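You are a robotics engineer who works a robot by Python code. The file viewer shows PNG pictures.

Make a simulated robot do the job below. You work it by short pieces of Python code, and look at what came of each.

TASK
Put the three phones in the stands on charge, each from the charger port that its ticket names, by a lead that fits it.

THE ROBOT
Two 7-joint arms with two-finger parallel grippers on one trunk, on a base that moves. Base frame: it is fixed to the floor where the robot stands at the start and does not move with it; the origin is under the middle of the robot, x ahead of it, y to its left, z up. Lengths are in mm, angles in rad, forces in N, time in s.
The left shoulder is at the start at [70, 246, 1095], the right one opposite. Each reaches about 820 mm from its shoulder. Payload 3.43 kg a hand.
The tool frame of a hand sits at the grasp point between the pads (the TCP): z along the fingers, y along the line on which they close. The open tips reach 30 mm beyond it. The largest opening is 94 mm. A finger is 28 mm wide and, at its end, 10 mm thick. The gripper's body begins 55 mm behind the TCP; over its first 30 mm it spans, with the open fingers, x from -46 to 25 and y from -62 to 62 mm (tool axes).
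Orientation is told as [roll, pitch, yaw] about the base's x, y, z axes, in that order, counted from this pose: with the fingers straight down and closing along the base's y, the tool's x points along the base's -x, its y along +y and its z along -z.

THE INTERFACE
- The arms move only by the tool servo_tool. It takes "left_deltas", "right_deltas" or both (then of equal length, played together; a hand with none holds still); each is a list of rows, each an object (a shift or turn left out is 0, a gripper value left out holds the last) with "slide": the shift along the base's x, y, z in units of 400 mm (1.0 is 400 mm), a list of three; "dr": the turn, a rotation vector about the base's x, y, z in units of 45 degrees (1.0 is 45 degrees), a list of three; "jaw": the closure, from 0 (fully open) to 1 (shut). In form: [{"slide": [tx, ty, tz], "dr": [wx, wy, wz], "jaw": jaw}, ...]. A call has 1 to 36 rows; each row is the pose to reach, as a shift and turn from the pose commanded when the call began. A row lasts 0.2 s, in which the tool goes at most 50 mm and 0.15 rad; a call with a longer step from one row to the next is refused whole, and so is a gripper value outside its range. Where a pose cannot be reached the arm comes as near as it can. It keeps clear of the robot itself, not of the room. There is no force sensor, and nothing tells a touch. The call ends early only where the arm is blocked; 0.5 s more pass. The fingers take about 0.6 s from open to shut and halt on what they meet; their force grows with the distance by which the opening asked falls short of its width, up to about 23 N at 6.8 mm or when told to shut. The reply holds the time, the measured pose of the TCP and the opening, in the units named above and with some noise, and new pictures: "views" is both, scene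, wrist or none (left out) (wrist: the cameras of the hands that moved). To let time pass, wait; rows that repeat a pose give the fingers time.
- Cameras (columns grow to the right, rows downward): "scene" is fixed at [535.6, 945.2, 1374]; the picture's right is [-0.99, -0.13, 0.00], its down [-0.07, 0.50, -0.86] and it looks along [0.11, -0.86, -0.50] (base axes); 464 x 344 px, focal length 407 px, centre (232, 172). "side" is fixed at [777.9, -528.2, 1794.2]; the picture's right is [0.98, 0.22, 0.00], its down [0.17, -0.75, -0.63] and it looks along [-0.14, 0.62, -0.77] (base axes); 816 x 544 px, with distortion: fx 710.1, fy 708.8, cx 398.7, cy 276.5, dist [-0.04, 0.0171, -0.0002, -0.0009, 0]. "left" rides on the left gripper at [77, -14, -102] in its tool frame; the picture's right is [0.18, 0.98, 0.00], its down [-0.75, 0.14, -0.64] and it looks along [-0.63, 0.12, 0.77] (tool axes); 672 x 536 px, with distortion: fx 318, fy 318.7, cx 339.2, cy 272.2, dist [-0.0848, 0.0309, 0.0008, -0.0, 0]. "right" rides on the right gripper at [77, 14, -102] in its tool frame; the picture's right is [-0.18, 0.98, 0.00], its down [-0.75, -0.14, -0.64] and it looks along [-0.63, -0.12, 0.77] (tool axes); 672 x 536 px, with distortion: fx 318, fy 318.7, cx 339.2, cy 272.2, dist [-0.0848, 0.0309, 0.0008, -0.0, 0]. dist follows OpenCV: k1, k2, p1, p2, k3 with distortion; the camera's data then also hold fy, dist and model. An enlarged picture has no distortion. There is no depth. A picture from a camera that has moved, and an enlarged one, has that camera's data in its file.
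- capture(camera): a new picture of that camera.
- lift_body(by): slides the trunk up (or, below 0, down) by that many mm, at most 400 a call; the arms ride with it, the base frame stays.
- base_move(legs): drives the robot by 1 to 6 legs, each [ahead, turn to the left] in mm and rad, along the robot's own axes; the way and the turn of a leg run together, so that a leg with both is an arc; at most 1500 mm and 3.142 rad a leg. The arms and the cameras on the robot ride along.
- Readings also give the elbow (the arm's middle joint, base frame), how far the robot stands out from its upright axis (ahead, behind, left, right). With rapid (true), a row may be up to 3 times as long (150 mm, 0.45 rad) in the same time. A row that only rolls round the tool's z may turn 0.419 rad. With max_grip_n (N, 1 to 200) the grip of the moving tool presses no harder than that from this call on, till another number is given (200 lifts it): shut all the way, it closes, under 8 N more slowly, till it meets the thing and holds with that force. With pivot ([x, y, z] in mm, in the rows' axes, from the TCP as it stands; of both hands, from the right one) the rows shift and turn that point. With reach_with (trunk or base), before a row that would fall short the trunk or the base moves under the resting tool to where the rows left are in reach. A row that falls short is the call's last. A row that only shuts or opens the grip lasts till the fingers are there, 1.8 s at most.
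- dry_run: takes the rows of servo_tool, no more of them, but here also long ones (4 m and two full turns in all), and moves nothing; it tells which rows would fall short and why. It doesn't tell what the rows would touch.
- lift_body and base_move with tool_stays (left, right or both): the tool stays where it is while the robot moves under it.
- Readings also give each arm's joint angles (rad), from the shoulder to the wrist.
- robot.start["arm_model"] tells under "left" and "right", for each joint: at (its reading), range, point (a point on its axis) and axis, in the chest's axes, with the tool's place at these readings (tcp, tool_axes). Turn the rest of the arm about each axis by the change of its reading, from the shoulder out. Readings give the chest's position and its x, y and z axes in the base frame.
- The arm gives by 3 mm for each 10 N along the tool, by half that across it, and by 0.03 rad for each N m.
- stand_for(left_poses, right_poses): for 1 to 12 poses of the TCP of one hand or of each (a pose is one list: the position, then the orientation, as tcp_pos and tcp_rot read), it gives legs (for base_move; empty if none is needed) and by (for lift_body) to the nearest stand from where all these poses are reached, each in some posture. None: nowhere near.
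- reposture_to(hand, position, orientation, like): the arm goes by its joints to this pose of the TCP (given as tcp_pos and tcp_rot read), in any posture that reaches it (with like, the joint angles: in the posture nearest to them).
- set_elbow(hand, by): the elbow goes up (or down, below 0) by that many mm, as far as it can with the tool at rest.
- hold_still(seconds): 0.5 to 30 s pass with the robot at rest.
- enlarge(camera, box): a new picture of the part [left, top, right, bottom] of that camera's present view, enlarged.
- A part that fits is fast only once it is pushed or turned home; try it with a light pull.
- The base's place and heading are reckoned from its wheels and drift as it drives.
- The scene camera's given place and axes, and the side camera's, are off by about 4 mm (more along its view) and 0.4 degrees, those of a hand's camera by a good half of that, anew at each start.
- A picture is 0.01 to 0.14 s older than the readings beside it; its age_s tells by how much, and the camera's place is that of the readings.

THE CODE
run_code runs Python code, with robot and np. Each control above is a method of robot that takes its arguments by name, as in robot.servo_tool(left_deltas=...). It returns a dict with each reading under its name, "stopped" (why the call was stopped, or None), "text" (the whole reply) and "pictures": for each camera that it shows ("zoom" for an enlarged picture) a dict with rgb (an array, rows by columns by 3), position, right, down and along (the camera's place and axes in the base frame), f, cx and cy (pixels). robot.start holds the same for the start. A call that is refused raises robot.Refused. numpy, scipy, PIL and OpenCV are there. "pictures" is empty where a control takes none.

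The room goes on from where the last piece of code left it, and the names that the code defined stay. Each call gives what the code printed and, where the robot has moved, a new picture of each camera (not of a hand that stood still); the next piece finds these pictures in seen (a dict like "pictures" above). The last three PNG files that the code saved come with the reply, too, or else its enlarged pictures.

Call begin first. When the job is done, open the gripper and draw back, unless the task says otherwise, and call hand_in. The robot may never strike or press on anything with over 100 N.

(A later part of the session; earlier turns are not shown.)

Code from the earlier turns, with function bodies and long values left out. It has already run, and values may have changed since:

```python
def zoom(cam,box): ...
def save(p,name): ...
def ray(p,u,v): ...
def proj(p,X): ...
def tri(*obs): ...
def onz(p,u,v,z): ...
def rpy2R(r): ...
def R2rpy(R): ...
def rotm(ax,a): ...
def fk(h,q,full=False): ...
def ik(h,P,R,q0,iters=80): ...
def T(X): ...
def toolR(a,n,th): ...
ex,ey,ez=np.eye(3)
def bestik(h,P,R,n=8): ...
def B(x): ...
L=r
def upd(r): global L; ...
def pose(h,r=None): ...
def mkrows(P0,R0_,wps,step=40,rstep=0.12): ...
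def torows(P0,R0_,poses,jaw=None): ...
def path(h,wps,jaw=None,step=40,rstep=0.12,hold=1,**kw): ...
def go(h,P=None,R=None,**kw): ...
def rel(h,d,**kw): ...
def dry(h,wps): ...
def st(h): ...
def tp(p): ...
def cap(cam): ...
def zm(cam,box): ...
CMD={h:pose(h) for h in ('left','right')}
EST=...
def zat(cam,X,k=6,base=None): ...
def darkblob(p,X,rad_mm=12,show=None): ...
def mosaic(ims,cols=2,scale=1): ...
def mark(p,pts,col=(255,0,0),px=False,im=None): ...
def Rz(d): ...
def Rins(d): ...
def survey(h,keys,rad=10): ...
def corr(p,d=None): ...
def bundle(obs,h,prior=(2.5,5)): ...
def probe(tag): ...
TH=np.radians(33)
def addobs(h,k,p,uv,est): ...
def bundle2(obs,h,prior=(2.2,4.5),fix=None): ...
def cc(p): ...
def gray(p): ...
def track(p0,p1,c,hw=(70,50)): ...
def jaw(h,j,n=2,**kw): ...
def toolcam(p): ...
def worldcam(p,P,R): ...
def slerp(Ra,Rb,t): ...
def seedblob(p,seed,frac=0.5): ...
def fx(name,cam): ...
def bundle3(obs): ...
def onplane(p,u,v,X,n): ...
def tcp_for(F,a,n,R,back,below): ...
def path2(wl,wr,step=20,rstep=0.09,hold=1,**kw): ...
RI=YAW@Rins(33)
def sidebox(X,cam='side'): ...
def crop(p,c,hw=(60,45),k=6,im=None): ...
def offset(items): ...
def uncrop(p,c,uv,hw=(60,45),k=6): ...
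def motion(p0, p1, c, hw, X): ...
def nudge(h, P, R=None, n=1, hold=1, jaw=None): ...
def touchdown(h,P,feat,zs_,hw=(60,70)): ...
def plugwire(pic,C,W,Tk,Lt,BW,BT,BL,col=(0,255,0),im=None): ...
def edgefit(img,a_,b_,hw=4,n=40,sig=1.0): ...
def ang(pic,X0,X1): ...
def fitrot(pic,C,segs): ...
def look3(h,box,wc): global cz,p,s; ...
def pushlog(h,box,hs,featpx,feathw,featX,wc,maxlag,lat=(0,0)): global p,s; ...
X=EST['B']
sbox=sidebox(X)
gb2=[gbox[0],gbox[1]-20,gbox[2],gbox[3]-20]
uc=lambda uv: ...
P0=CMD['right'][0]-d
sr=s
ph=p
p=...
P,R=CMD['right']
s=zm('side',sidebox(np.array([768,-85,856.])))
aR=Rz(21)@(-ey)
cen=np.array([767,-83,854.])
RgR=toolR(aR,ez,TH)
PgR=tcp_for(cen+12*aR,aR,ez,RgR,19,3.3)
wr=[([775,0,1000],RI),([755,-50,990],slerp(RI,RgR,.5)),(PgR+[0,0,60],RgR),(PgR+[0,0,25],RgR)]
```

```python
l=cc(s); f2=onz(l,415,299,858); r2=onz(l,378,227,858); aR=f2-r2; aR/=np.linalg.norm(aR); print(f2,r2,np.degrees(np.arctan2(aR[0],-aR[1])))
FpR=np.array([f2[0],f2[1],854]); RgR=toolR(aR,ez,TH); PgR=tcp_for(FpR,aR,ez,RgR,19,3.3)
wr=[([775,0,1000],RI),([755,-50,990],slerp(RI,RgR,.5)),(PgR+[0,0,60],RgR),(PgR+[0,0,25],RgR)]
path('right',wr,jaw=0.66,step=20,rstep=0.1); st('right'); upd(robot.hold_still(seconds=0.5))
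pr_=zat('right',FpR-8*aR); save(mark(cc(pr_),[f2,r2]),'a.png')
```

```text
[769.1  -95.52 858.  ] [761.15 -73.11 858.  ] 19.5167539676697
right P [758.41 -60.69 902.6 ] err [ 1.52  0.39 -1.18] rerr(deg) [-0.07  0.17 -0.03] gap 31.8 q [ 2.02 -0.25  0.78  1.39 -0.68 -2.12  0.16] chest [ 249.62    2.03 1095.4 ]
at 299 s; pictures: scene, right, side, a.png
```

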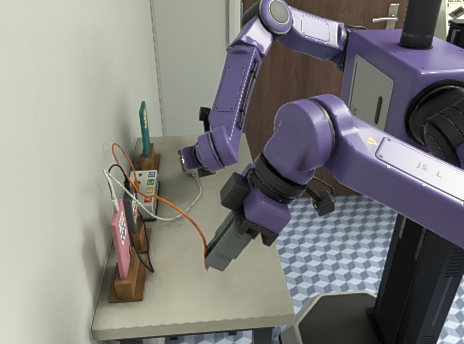

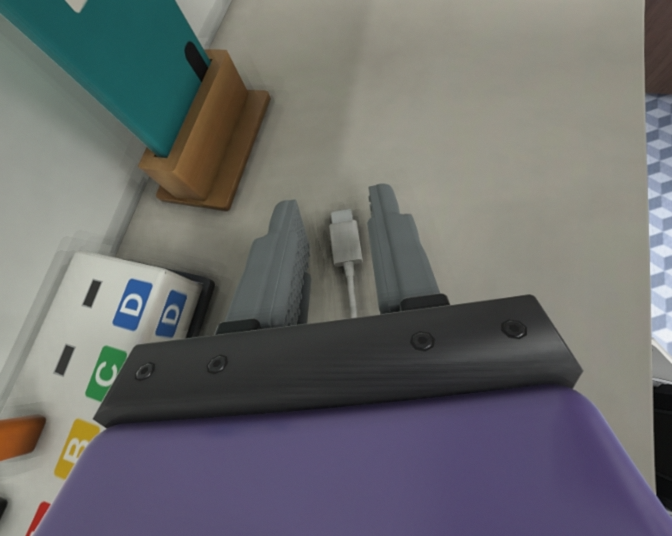

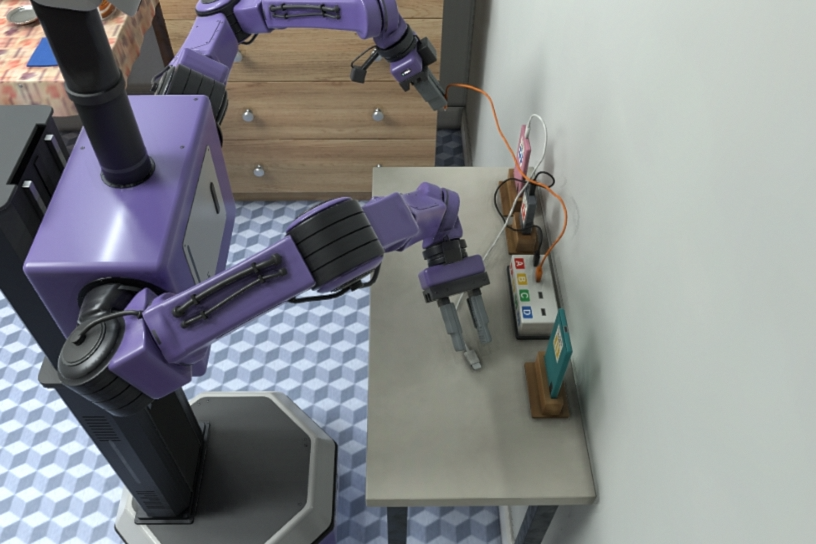

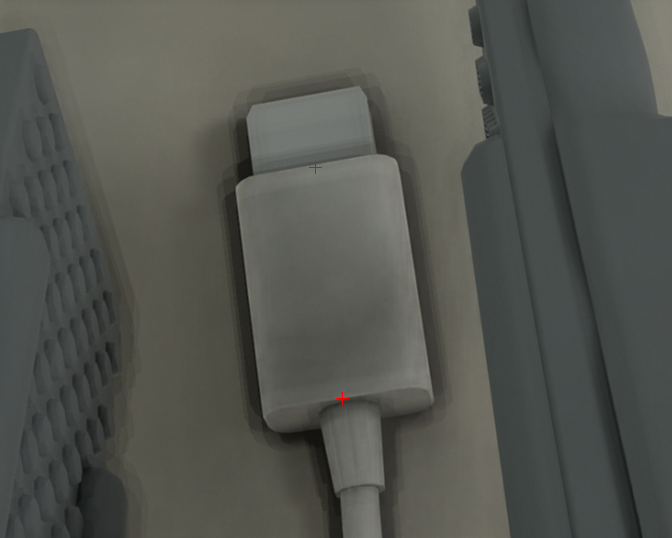

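```python
l=cc(pr_); t2=(onz(l,251,105,855.4)+onz(l,359,86,855.4))/2; f2=(onz(l,236,187,856.2)+onz(l,398,162,856.2))/2; r2=(onz(l,263,416,856.2)+onz(l,432,392,856.2))/2
aR=t2-r2; aR[2]=0; aR/=np.linalg.norm(aR); print(t2,f2,r2,np.degrees(np.arctan2(aR[0],-aR[1])))
FpR=np.array([f2[0],f2[1],854]); RgR=toolR(aR,ez,TH); PgR=tcp_for(FpR,aR,ez,RgR,18.8,3.3); print(PgR)
go('right',PgR+[0,0,10],RgR); gbox,pb_=touchdown('right',PgR,FpR,[882,881,880,879,878],hw=(90,70))
nudge('right',[PgR[0],PgR[1],879.6]); b0=zm('right',gbox); print(track(pb_,b0,(336,280),(90,70)))
jaw('right',0.78,3); jaw('right',1.0,4); st('right')
gref=zm('right',gbox); gref['L']=L
save(mosaic([b0,gref]),'a.png')
```

```text
[ 772.52 -104.07  855.4 ] [769.18 -95.55 856.2 ] [760.92 -73.11 856.2 ] 20.550888997495512
[756.43 -61.53 878.78]
881 [-2.22 -8.38  0.99] [-2.22 -8.38] [757.32 -62.29 880.2 ] [0.011, 0.994, 2.164]
880 [-1.88 -9.69  0.99] [ 0.34 -1.31] [757.34 -62.19 880.1 ] [0.009, 0.994, 2.162]
879 [ -6.82 -13.55   0.98] [-4.95 -3.86] [757.58 -60.71 879.4 ] [0.011, 0.994, 2.164]
878 [ -5.85 -17.08   0.98] [ 0.98 -3.53] [757.61 -60.61 879.3 ] [0.011, 0.994, 2.162]
[3.25 2.82 0.99]
right P [756.83 -60.84 878.6 ] err [ 0.41  0.69 -1.  ] rerr(deg) [-0.08  0.34 -0.15] gap 14.7 q [ 1.98 -0.26  0.76  1.38 -0.73 -2.08  0.16] chest [ 249.45    2.17 1095.4 ]
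at 306 s; pictures: scene, right, side, a.png
```

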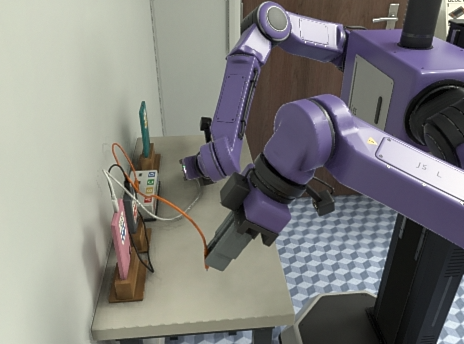

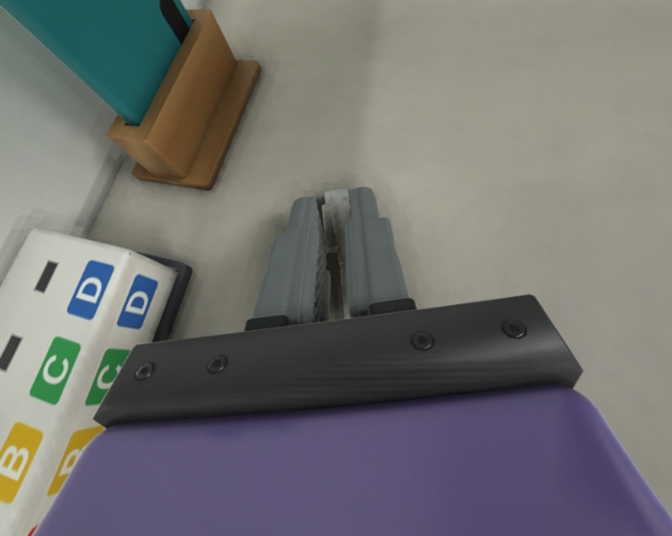

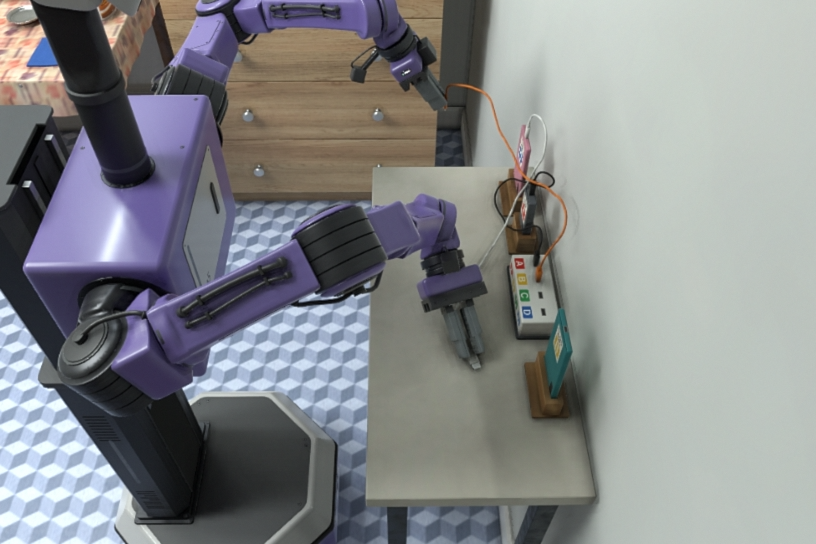

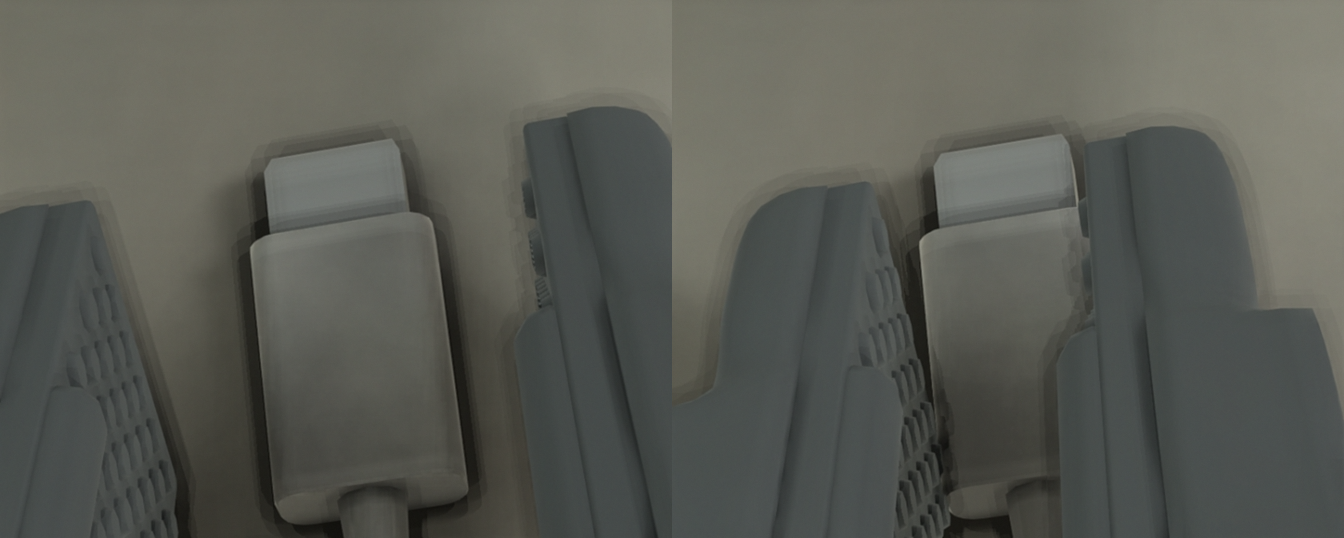

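```python
PgR2=np.array([756.9,-61.0,879.2]); w=worldcam(gref,PgR2,RgR)
c1,c2=onz(w,941-672,154,855.4),onz(w,1062-672,134,855.4); TIPR=RgR.T@((c1+c2)/2-[0,0,1.5]-PgR2); print(c1,c2,np.linalg.norm(c1-c2),TIPR)
PD=EST['D']-RI@TIPR; print(PD)
wr=[([758,-50,925],RgR),([775,-30,975],slerp(RgR,RI,.5)),([810,PD[1],980],RI)]
print(dry('right',wr+[(PD+[0,0,15],RI),(PD-[0,0,18],RI)]))
path('right',wr,step=15,rstep=0.09); st('right')
save(zm('right',gbox),'a.png'); save(zm('side',[440,170,644,340]),'b.png')
```

```text
[ 777.46 -101.98  855.4 ] [ 767.24 -105.7   855.4 ] 10.877574575318842 [ 3.58  0.57 51.97]
[855.31 -23.18 936.14]
every row is in reach
right P [810.43 -22.77 979.8 ] err [ 0.43  0.41 -0.2 ] rerr(deg) [-0.19 -0.12  0.23] gap 14.7 q [ 2.49  0.04  0.69  1.74 -1.03 -0.82  1.6 ] chest [ 249.02   -0.09 1095.3 ]
at 312 s; pictures: scene, right, side, a.png, b.png
```

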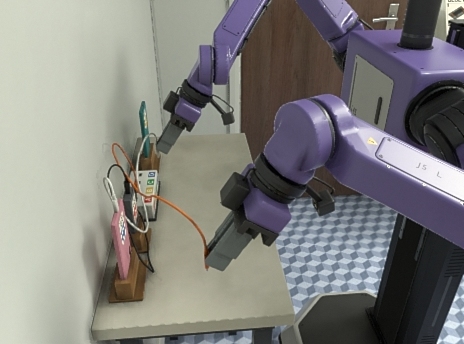

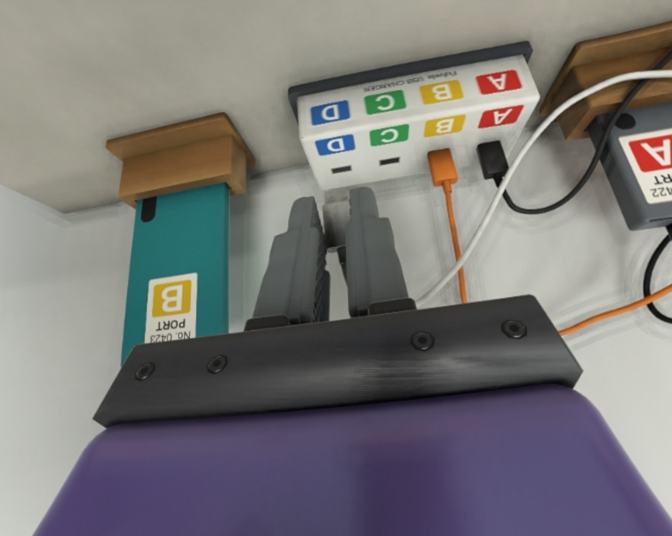

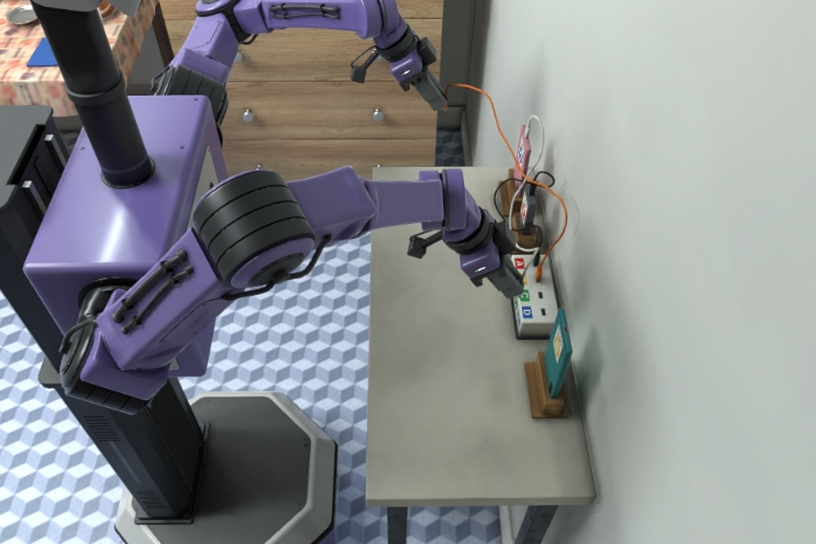

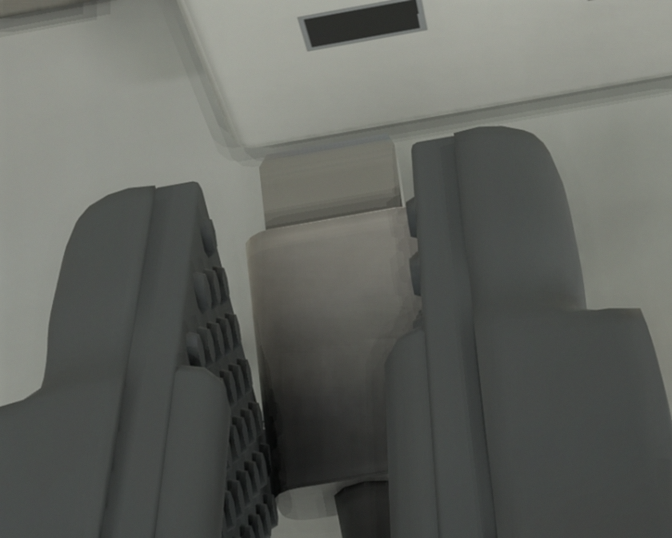

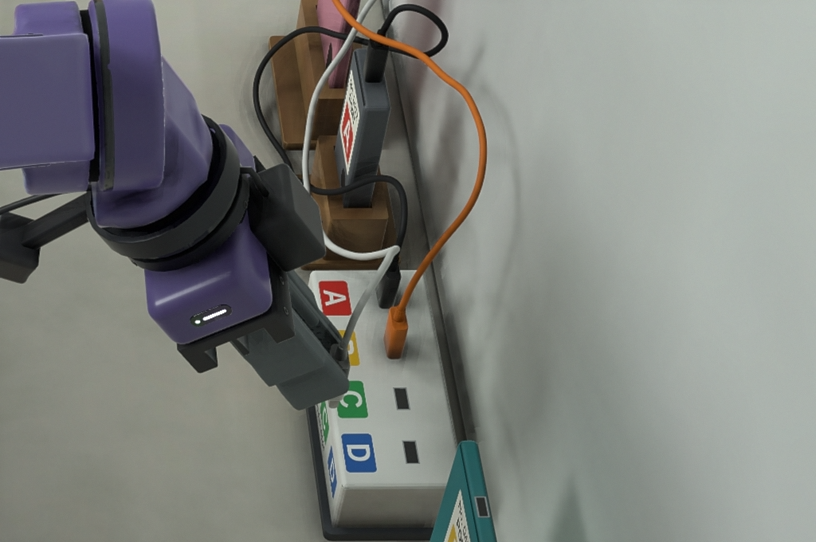

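```python
path('right',[(PD+[-12,0,25],RI),(PD+[0,0,12],RI)],step=10); go('right',PD+[0,0,4],step=3); st('right'); upd(robot.hold_still(seconds=0.5))
X=EST['D']; sbox=sidebox(X); cbox=sidebox(X,'scene'); gb2=[gbox[0],gbox[1]-20,gbox[2],gbox[3]-20]
s=zm('side',sbox); cz=zm('scene',cbox); c=proj(cc(s),X); c2=proj(cc(cz),X)
look3('right',gb2,(330,250)); save(mosaic([p,s]),'a.png')
```

```text
right P [854.75 -22.89 939.5 ] err [-0.57  0.28 -0.64] rerr(deg) [-0.14 -0.12  0.2 ] gap 14.7 q [ 2.32 -0.01  0.65  1.56 -1.07 -0.78  1.55] chest [ 249.24   -0.04 1094.9 ]
at 315 s; pictures: scene, right, side, b.png, c.png, a.png
```

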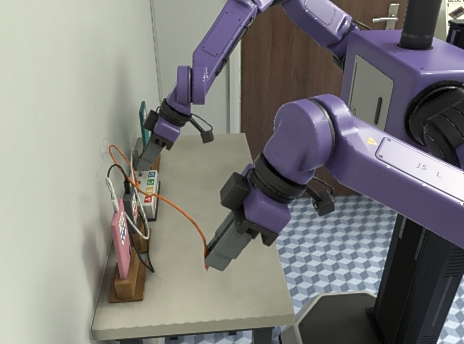

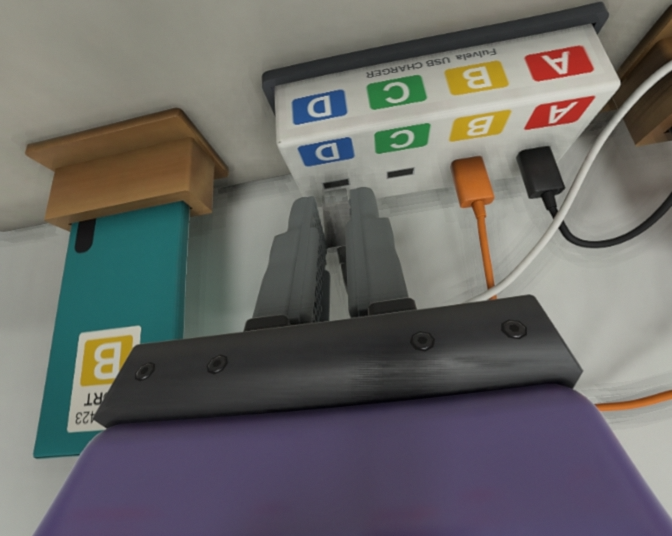

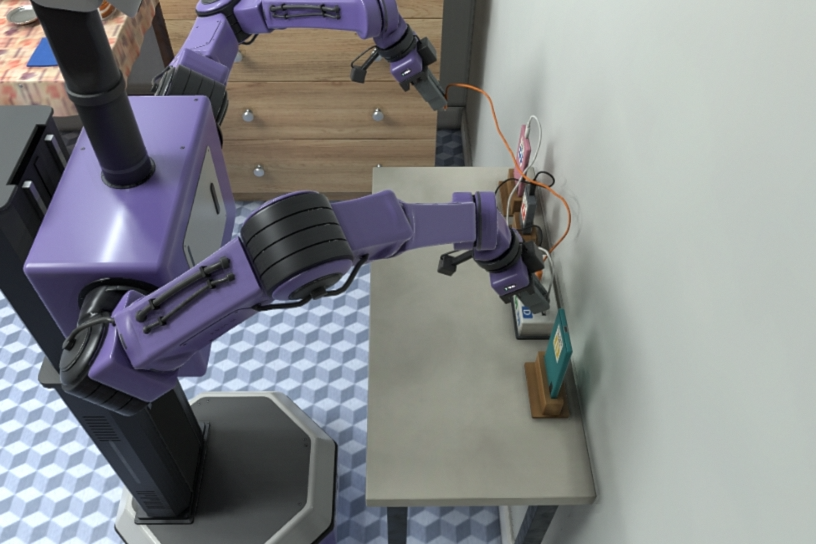

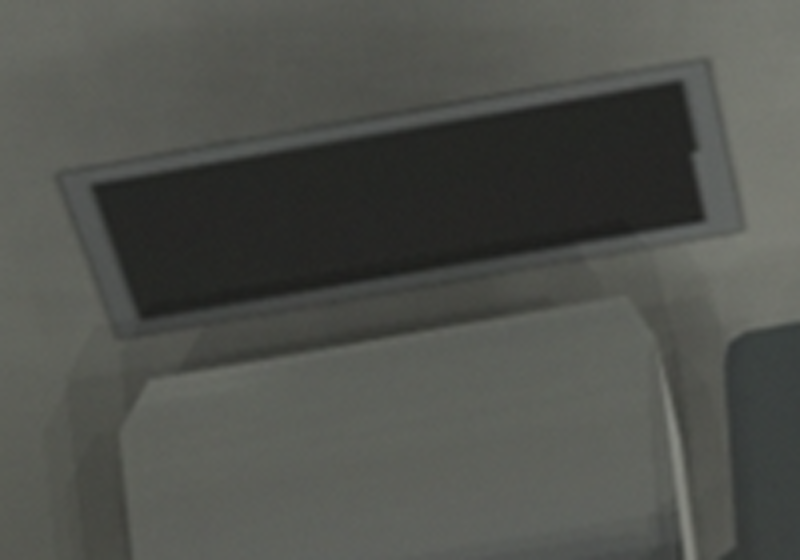

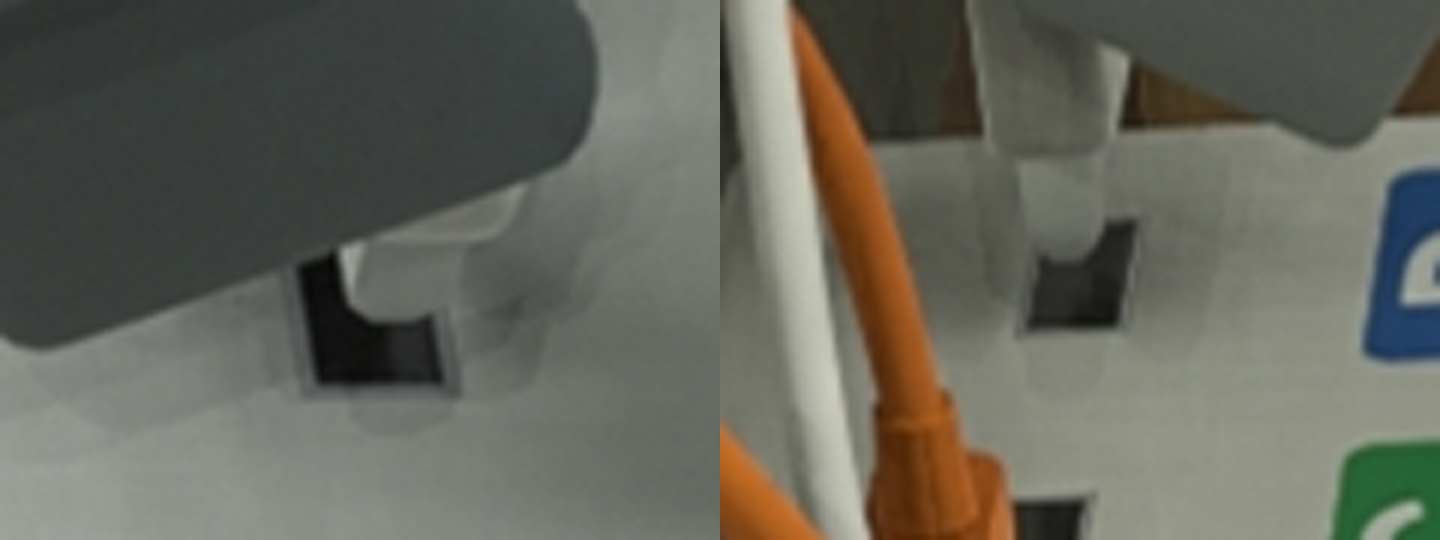

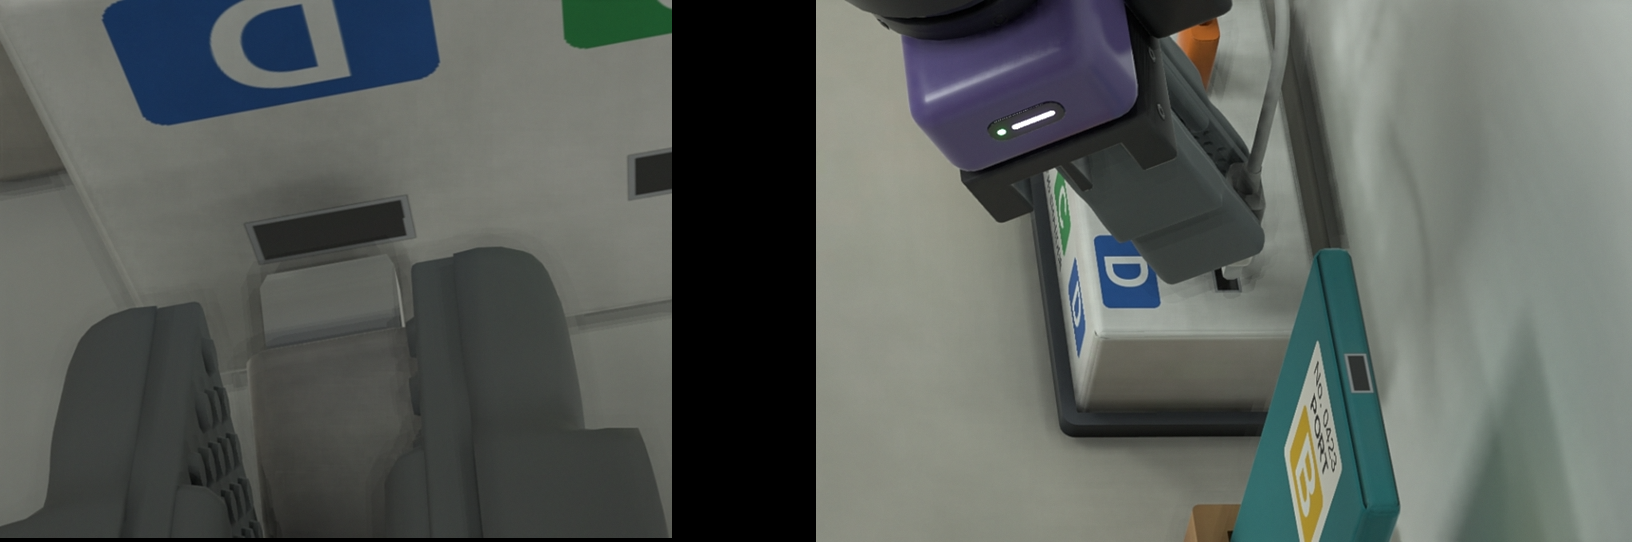

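```python
uc=lambda uv: uncrop(p,(330,250),uv,hw=(100,70),k=4)
d=offset([(p,X,uc((407,202)),X+[-1.5,0,0],uc((387,338))),(s,X+[0,-6.6,0],uncrop(s,c,(380,382)),X+[0,-5.5,0],uncrop(s,c,(398,323))),(cz,X+[0,6.6,0],uncrop(cz,c2,(353,328)),X+[0,5.5,0],uncrop(cz,c2,(341,261)))])
P0=CMD['right'][0]-d; p0=p; sr=s; ims=[]; ims2=[]
pushlog('right',gb2,(2.4,1,-0.3,-1.8,-3.3),(270,85),(130,45),X+[-16,0,0],(330,275),2.4)
```

```text
offset [ 0.37 -0.67  4.08] res px [-0.14 -0.22  0.61 -0.62  0.24 -0.28]
2.4 true 1.64 lag -0.8 [ 0.19 -2.44] 0.99 [854.88 -22.31 937.9 ] [-0.003, -0.578, 0.229] 14.7
1 true 0.21 lag -0.8 [ 0.27 -3.87] 0.99 [855.03 -22.55 936.2 ] [-0.003, -0.578, 0.229] 14.7
-0.3 true -0.77 lag -0.5 [ 0.44 -4.85] 0.99 [855.43 -21.71 935.5 ] [-0.003, -0.578, 0.229] 14.7
-1.8 true -1.49 lag 0.3 [ 0.12 -5.56] 0.99 [855.72 -21.78 936.  ] [-0.003, -0.578, 0.229] 14.7
-3.3 true -2.42 lag 0.9 [-0.05 -6.5 ] 0.99 [854.78 -21.87 934.7 ] [-0.005, -0.582, 0.229] 14.7
at 318 s; pictures: scene, right, side, a.png, b.png, c.png
```

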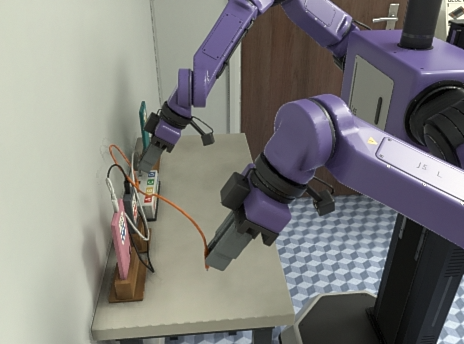

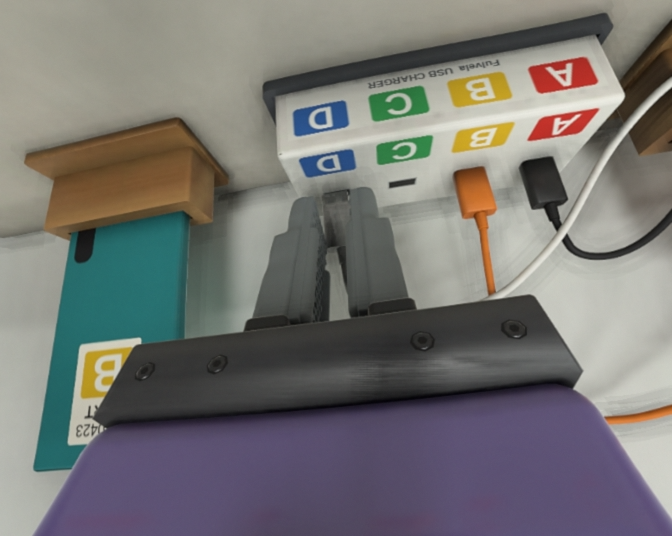

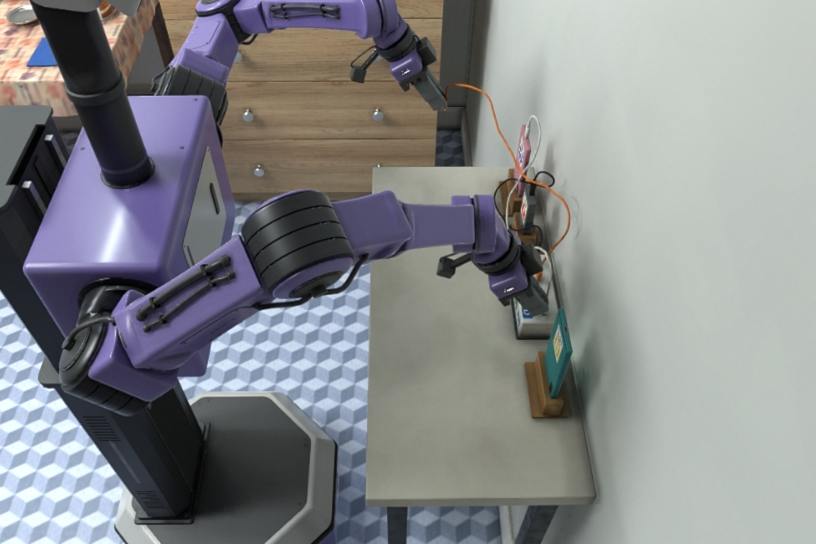

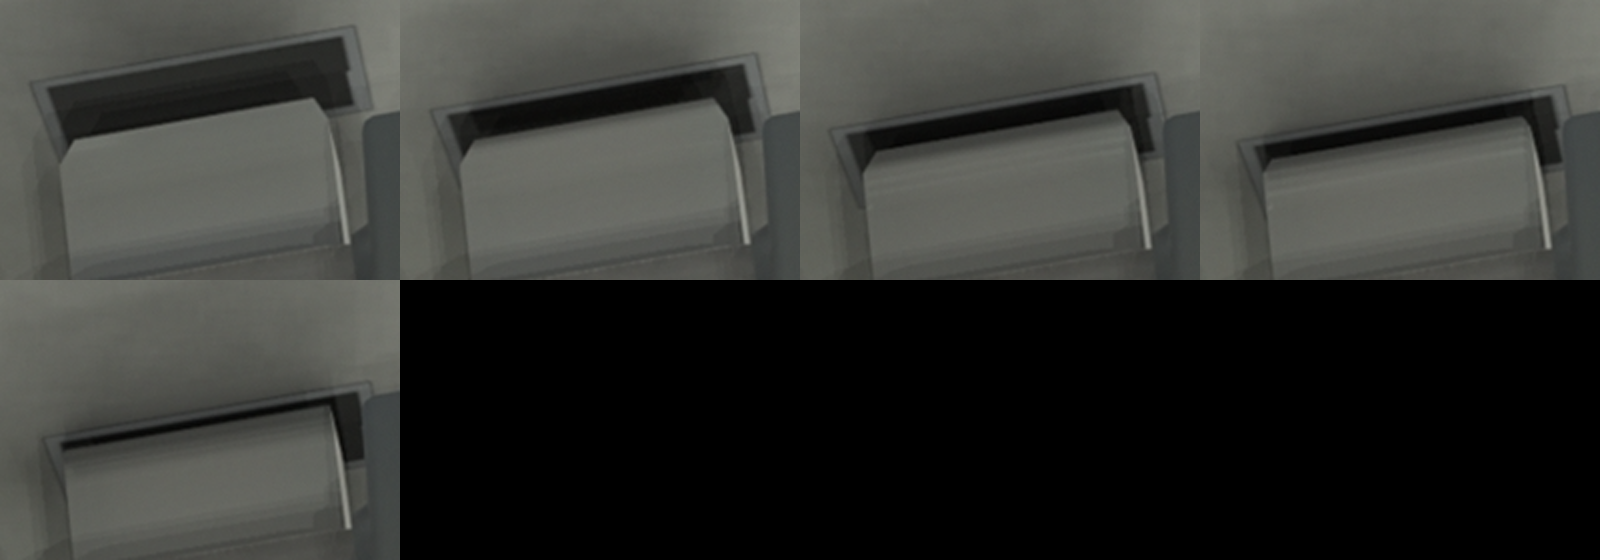

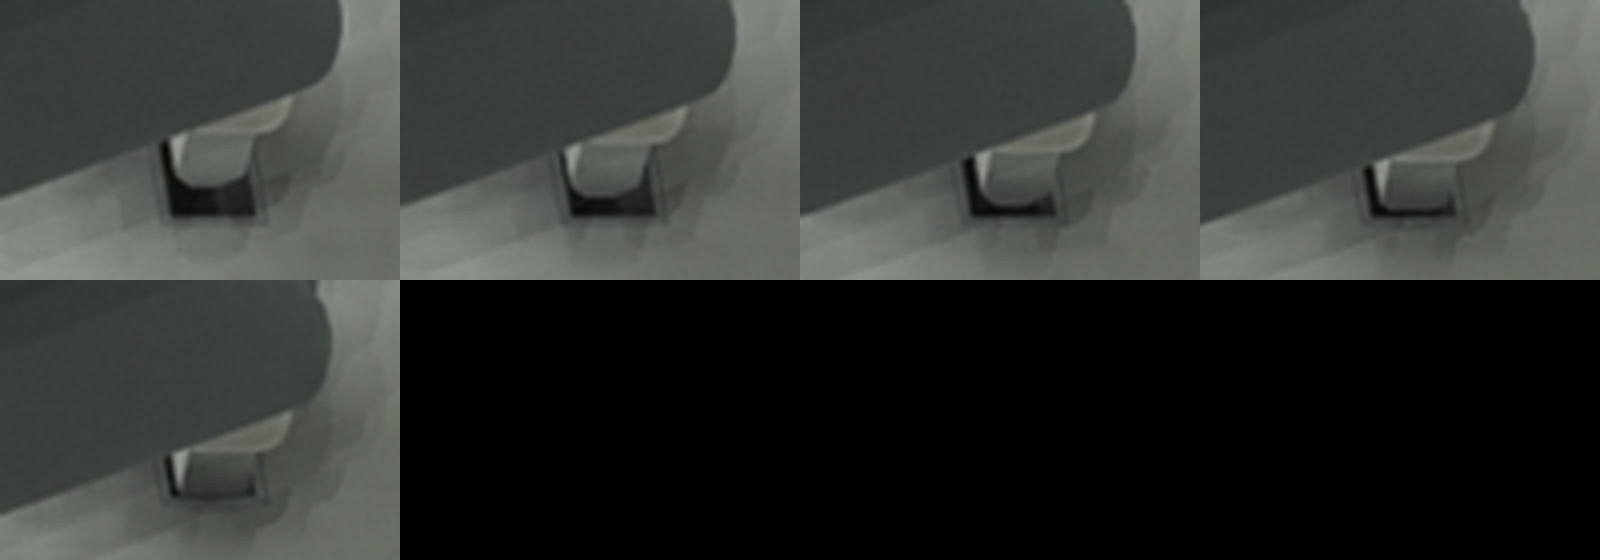

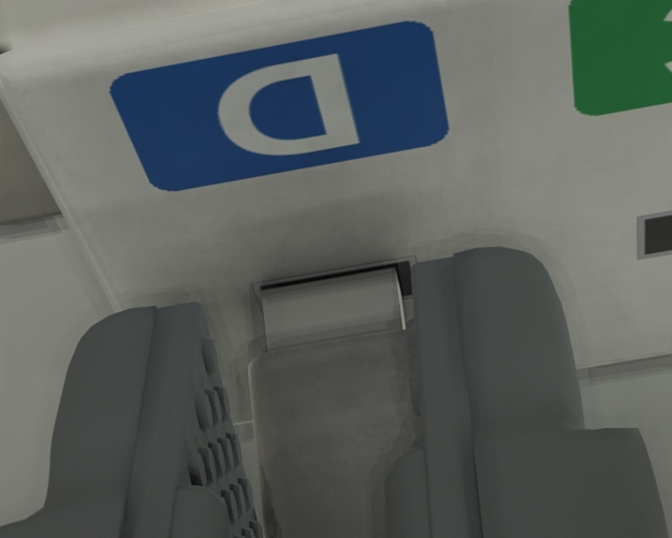

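```python
ims=[]; ims2=[]
pushlog('right',gb2,(-5,-7,-9,-10.5,-12,-13.2,-14.4,-15.5,-16.5),(270,85),(130,45),X+[-16,0,0],(330,315),8.5,lat=(0,0.6))
```

```text
-5 true -3.34 lag 1.7 [ 0.25 -7.42] 0.98 [855.31 -21.79 934.2 ] [-0.005, -0.582, 0.229] 14.7
-7 true -4.75 lag 2.2 [ 0.72 -8.83] 0.97 [855.07 -21.94 932.1 ] [-0.003, -0.587, 0.225] 14.7
-9 true -5.08 lag 3.9 [ 0.78 -9.16] 0.97 [855.07 -21.94 931.8 ] [-0.003, -0.587, 0.225] 14.7
-10.5 true -5.74 lag 4.8 [ 0.89 -9.82] 0.97 [853.51 -21.58 931.  ] [-0.002, -0.59, 0.226] 14.7
-12 true -6.42 lag 5.6 [  0.97 -10.5 ] 0.96 [854.58 -21.83 931.2 ] [-0.003, -0.593, 0.227] 14.7
-13.2 true -9.66 lag 3.5 [  1.01 -13.74] 0.94 [855.72 -21.37 927.3 ] [-0.006, -0.585, 0.226] 14.7
-14.4 true -10.48 lag 3.9 [  1.01 -14.56] 0.94 [855.2  -20.94 925.2 ] [-0.002, -0.589, 0.226] 14.7
-15.5 true -10.6 lag 4.9 [  1.01 -14.68] 0.94 [855.1  -20.92 925.1 ] [-0.002, -0.591, 0.227] 14.7
-16.5 true -10.73 lag 5.8 [  1.01 -14.81] 0.93 [855.  -20.9 924.9] [-0.004, -0.592, 0.228] 14.7
at 323 s; pictures: scene, right, side, a.png, b.png, c.png
```

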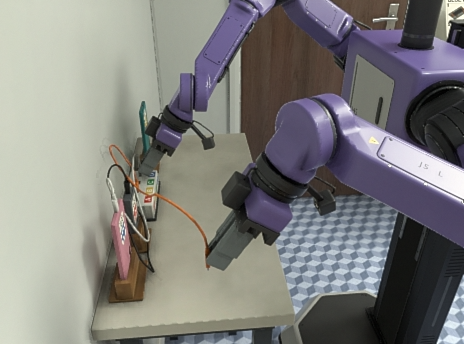

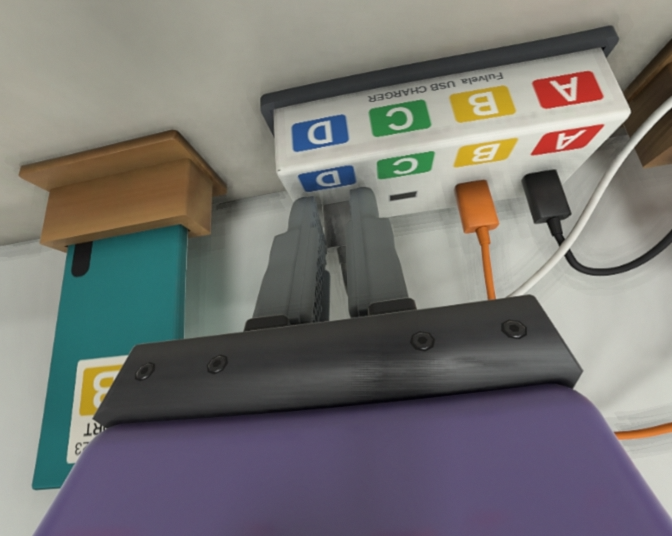

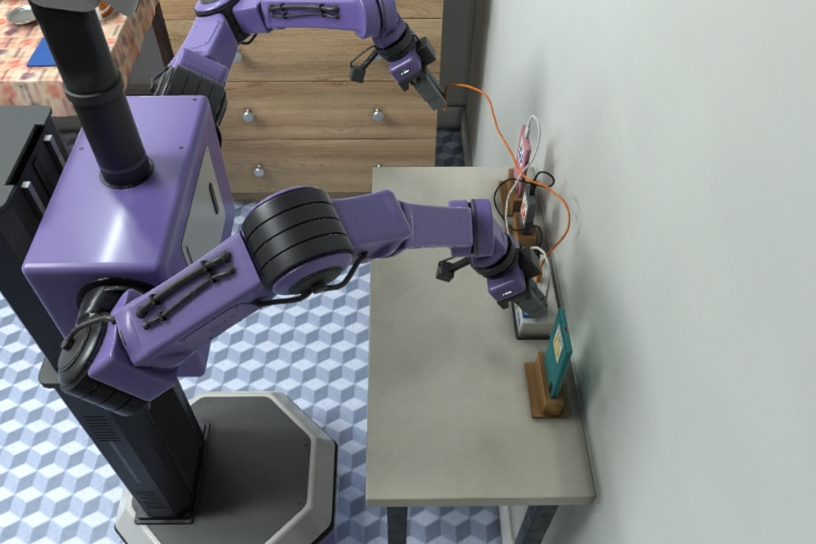

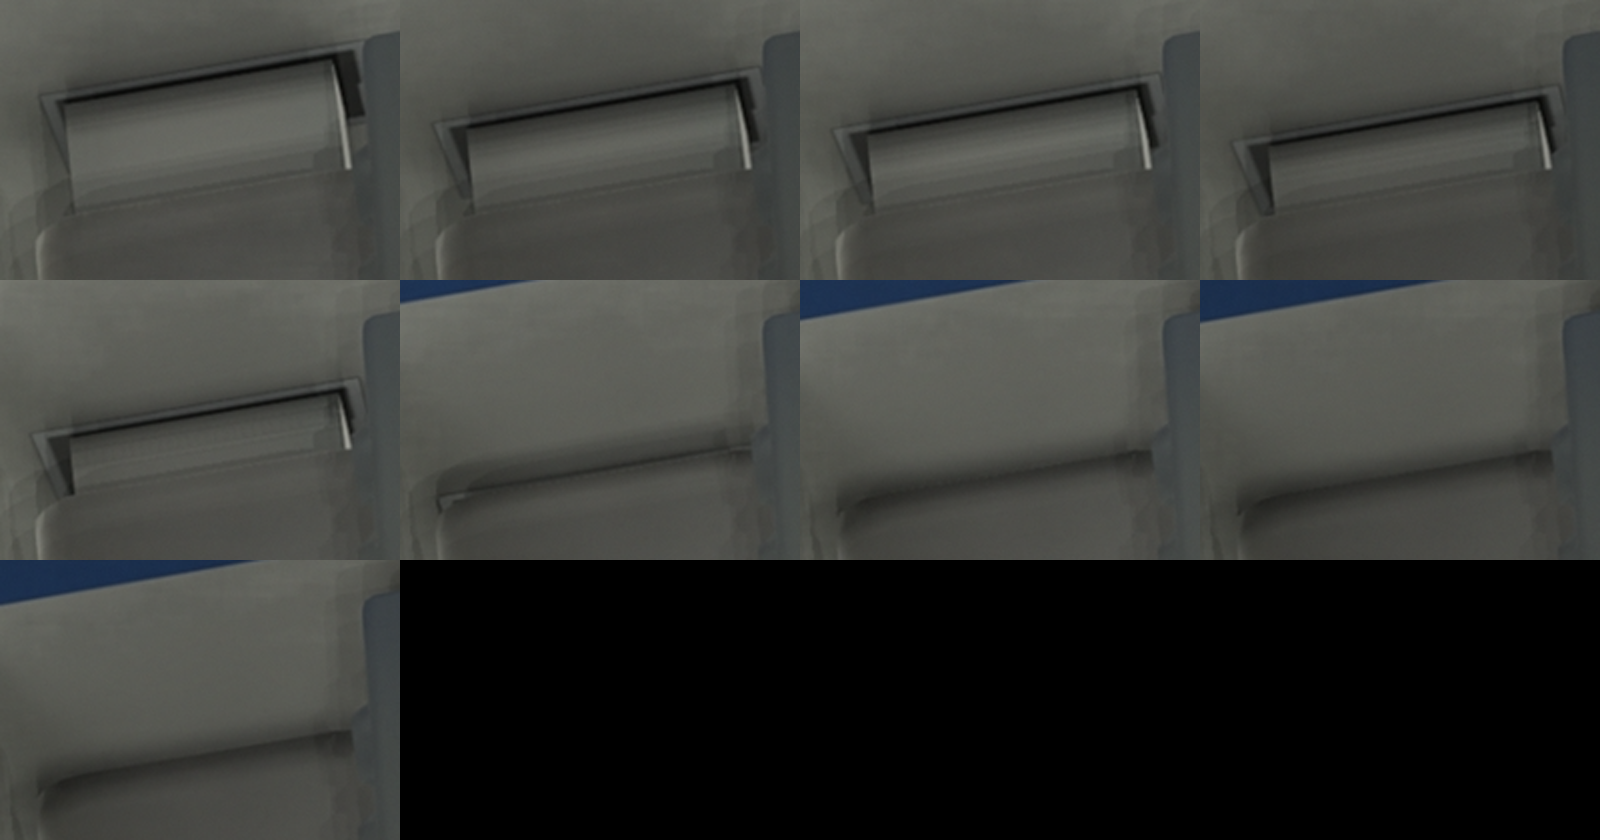

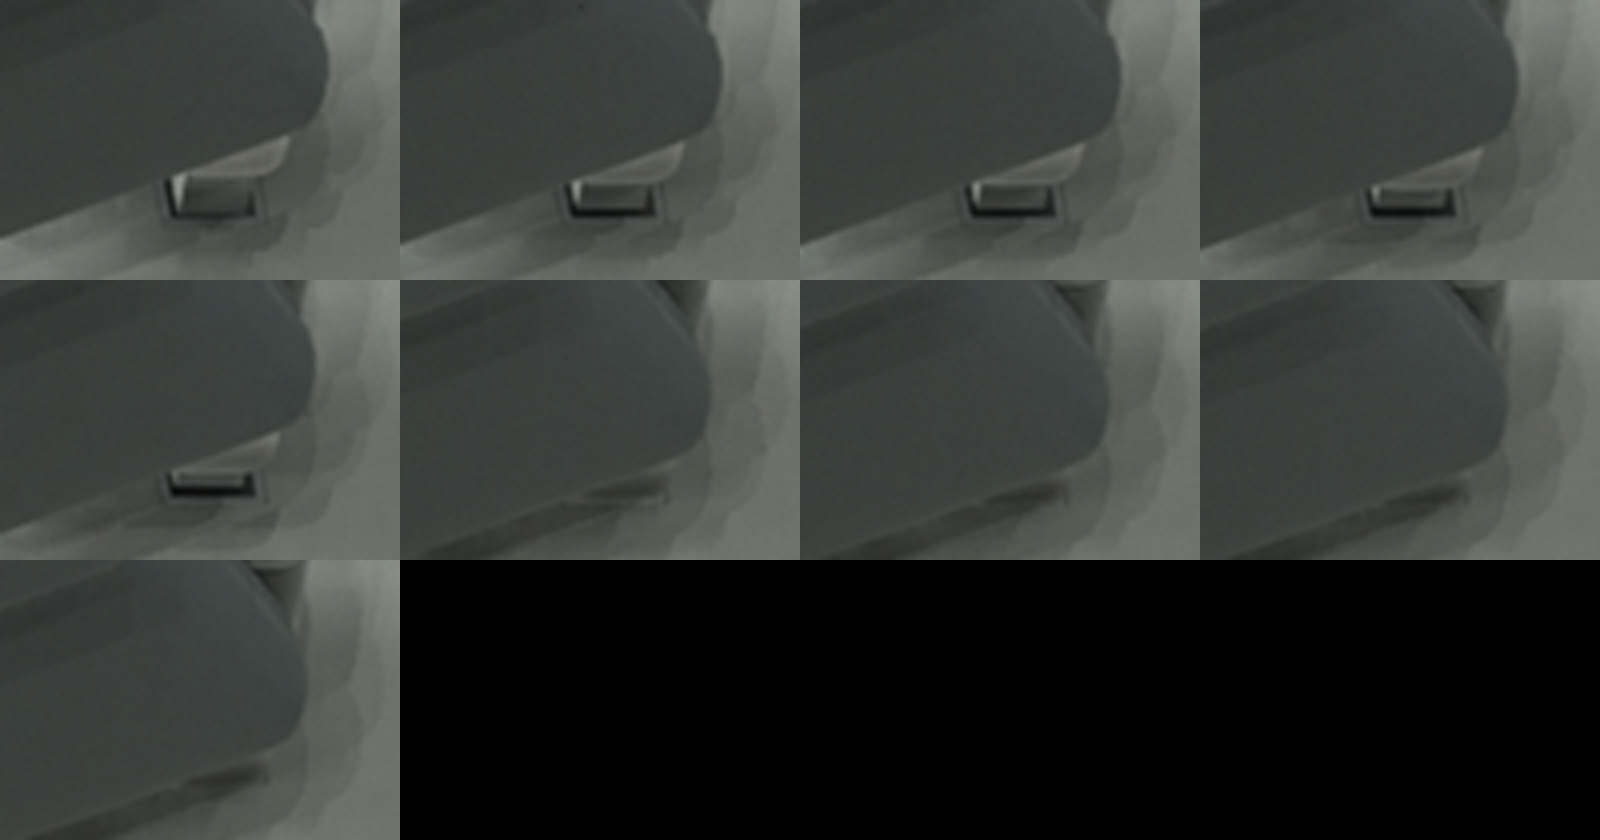

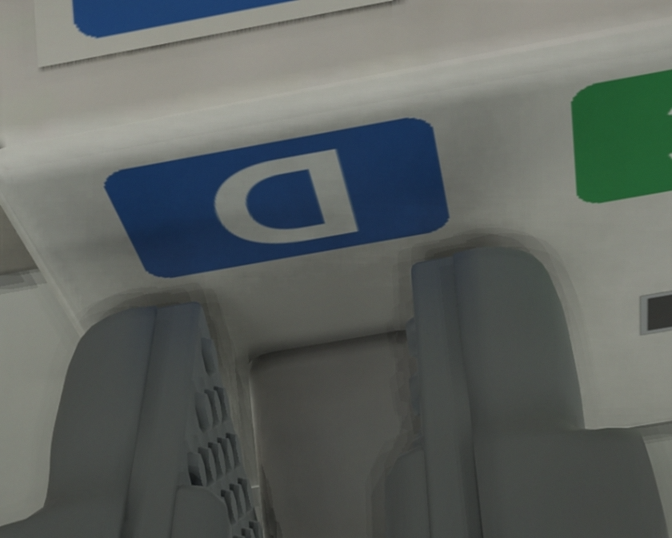

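```python
ph=p; sh_=s
for hgt in (-13,-10.5,-9,-7.8,-10.5):
    nudge('right',P0+[0,0.2,hgt]); p=zm('right',gb2); s=zm('side',sbox)
    print(hgt,pose('right')[0],L['right_tcp_rot'],'label',track(ph,p,(280,200),(130,45)),'charger',track(sh_,s,(290,335),(25,25)))
jaw('right',0.72,4); print(L['right_finger_gap'])
P,R=CMD['right']
path('right',[(P-15*R[:,2],R),(P-40*R[:,2]+[-30,0,0],RI)],step=6)
upd(robot.hold_still(seconds=0.5))
save(zat('right',X+[0,40,12],k=3),'a.png'); s=zm('side',[470,170,644,340]); save(s,'b.png')
```

```text
-13 [855.3  -20.96 925.1 ] [-0.005, -0.586, 0.23] label [-0.08 -1.78  0.99] charger [0.16 0.01 0.99]
-10.5 [855.49 -21.01 925.2 ] [-0.002, -0.581, 0.228] label [ 0.36 -3.38  0.98] charger [-0.06 -0.1   0.99]
-9 [855.59 -21.03 925.3 ] [-0.004, -0.579, 0.228] label [ 0.22 -4.33  0.98] charger [-0.13 -0.02  0.99]
-7.8 [855.71 -20.96 925.4 ] [-0.004, -0.573, 0.228] label [-0.46 -5.97  0.97] charger [-0.18 -0.04  0.99]
-10.5 [855.16 -22.88 926.2 ] [-0.002, -0.579, 0.23] label [-0.47 -5.33  0.97] charger [0.31 0.14 0.99]
26.0
at 330 s; pictures: scene, right, side, a.png, b.png
```

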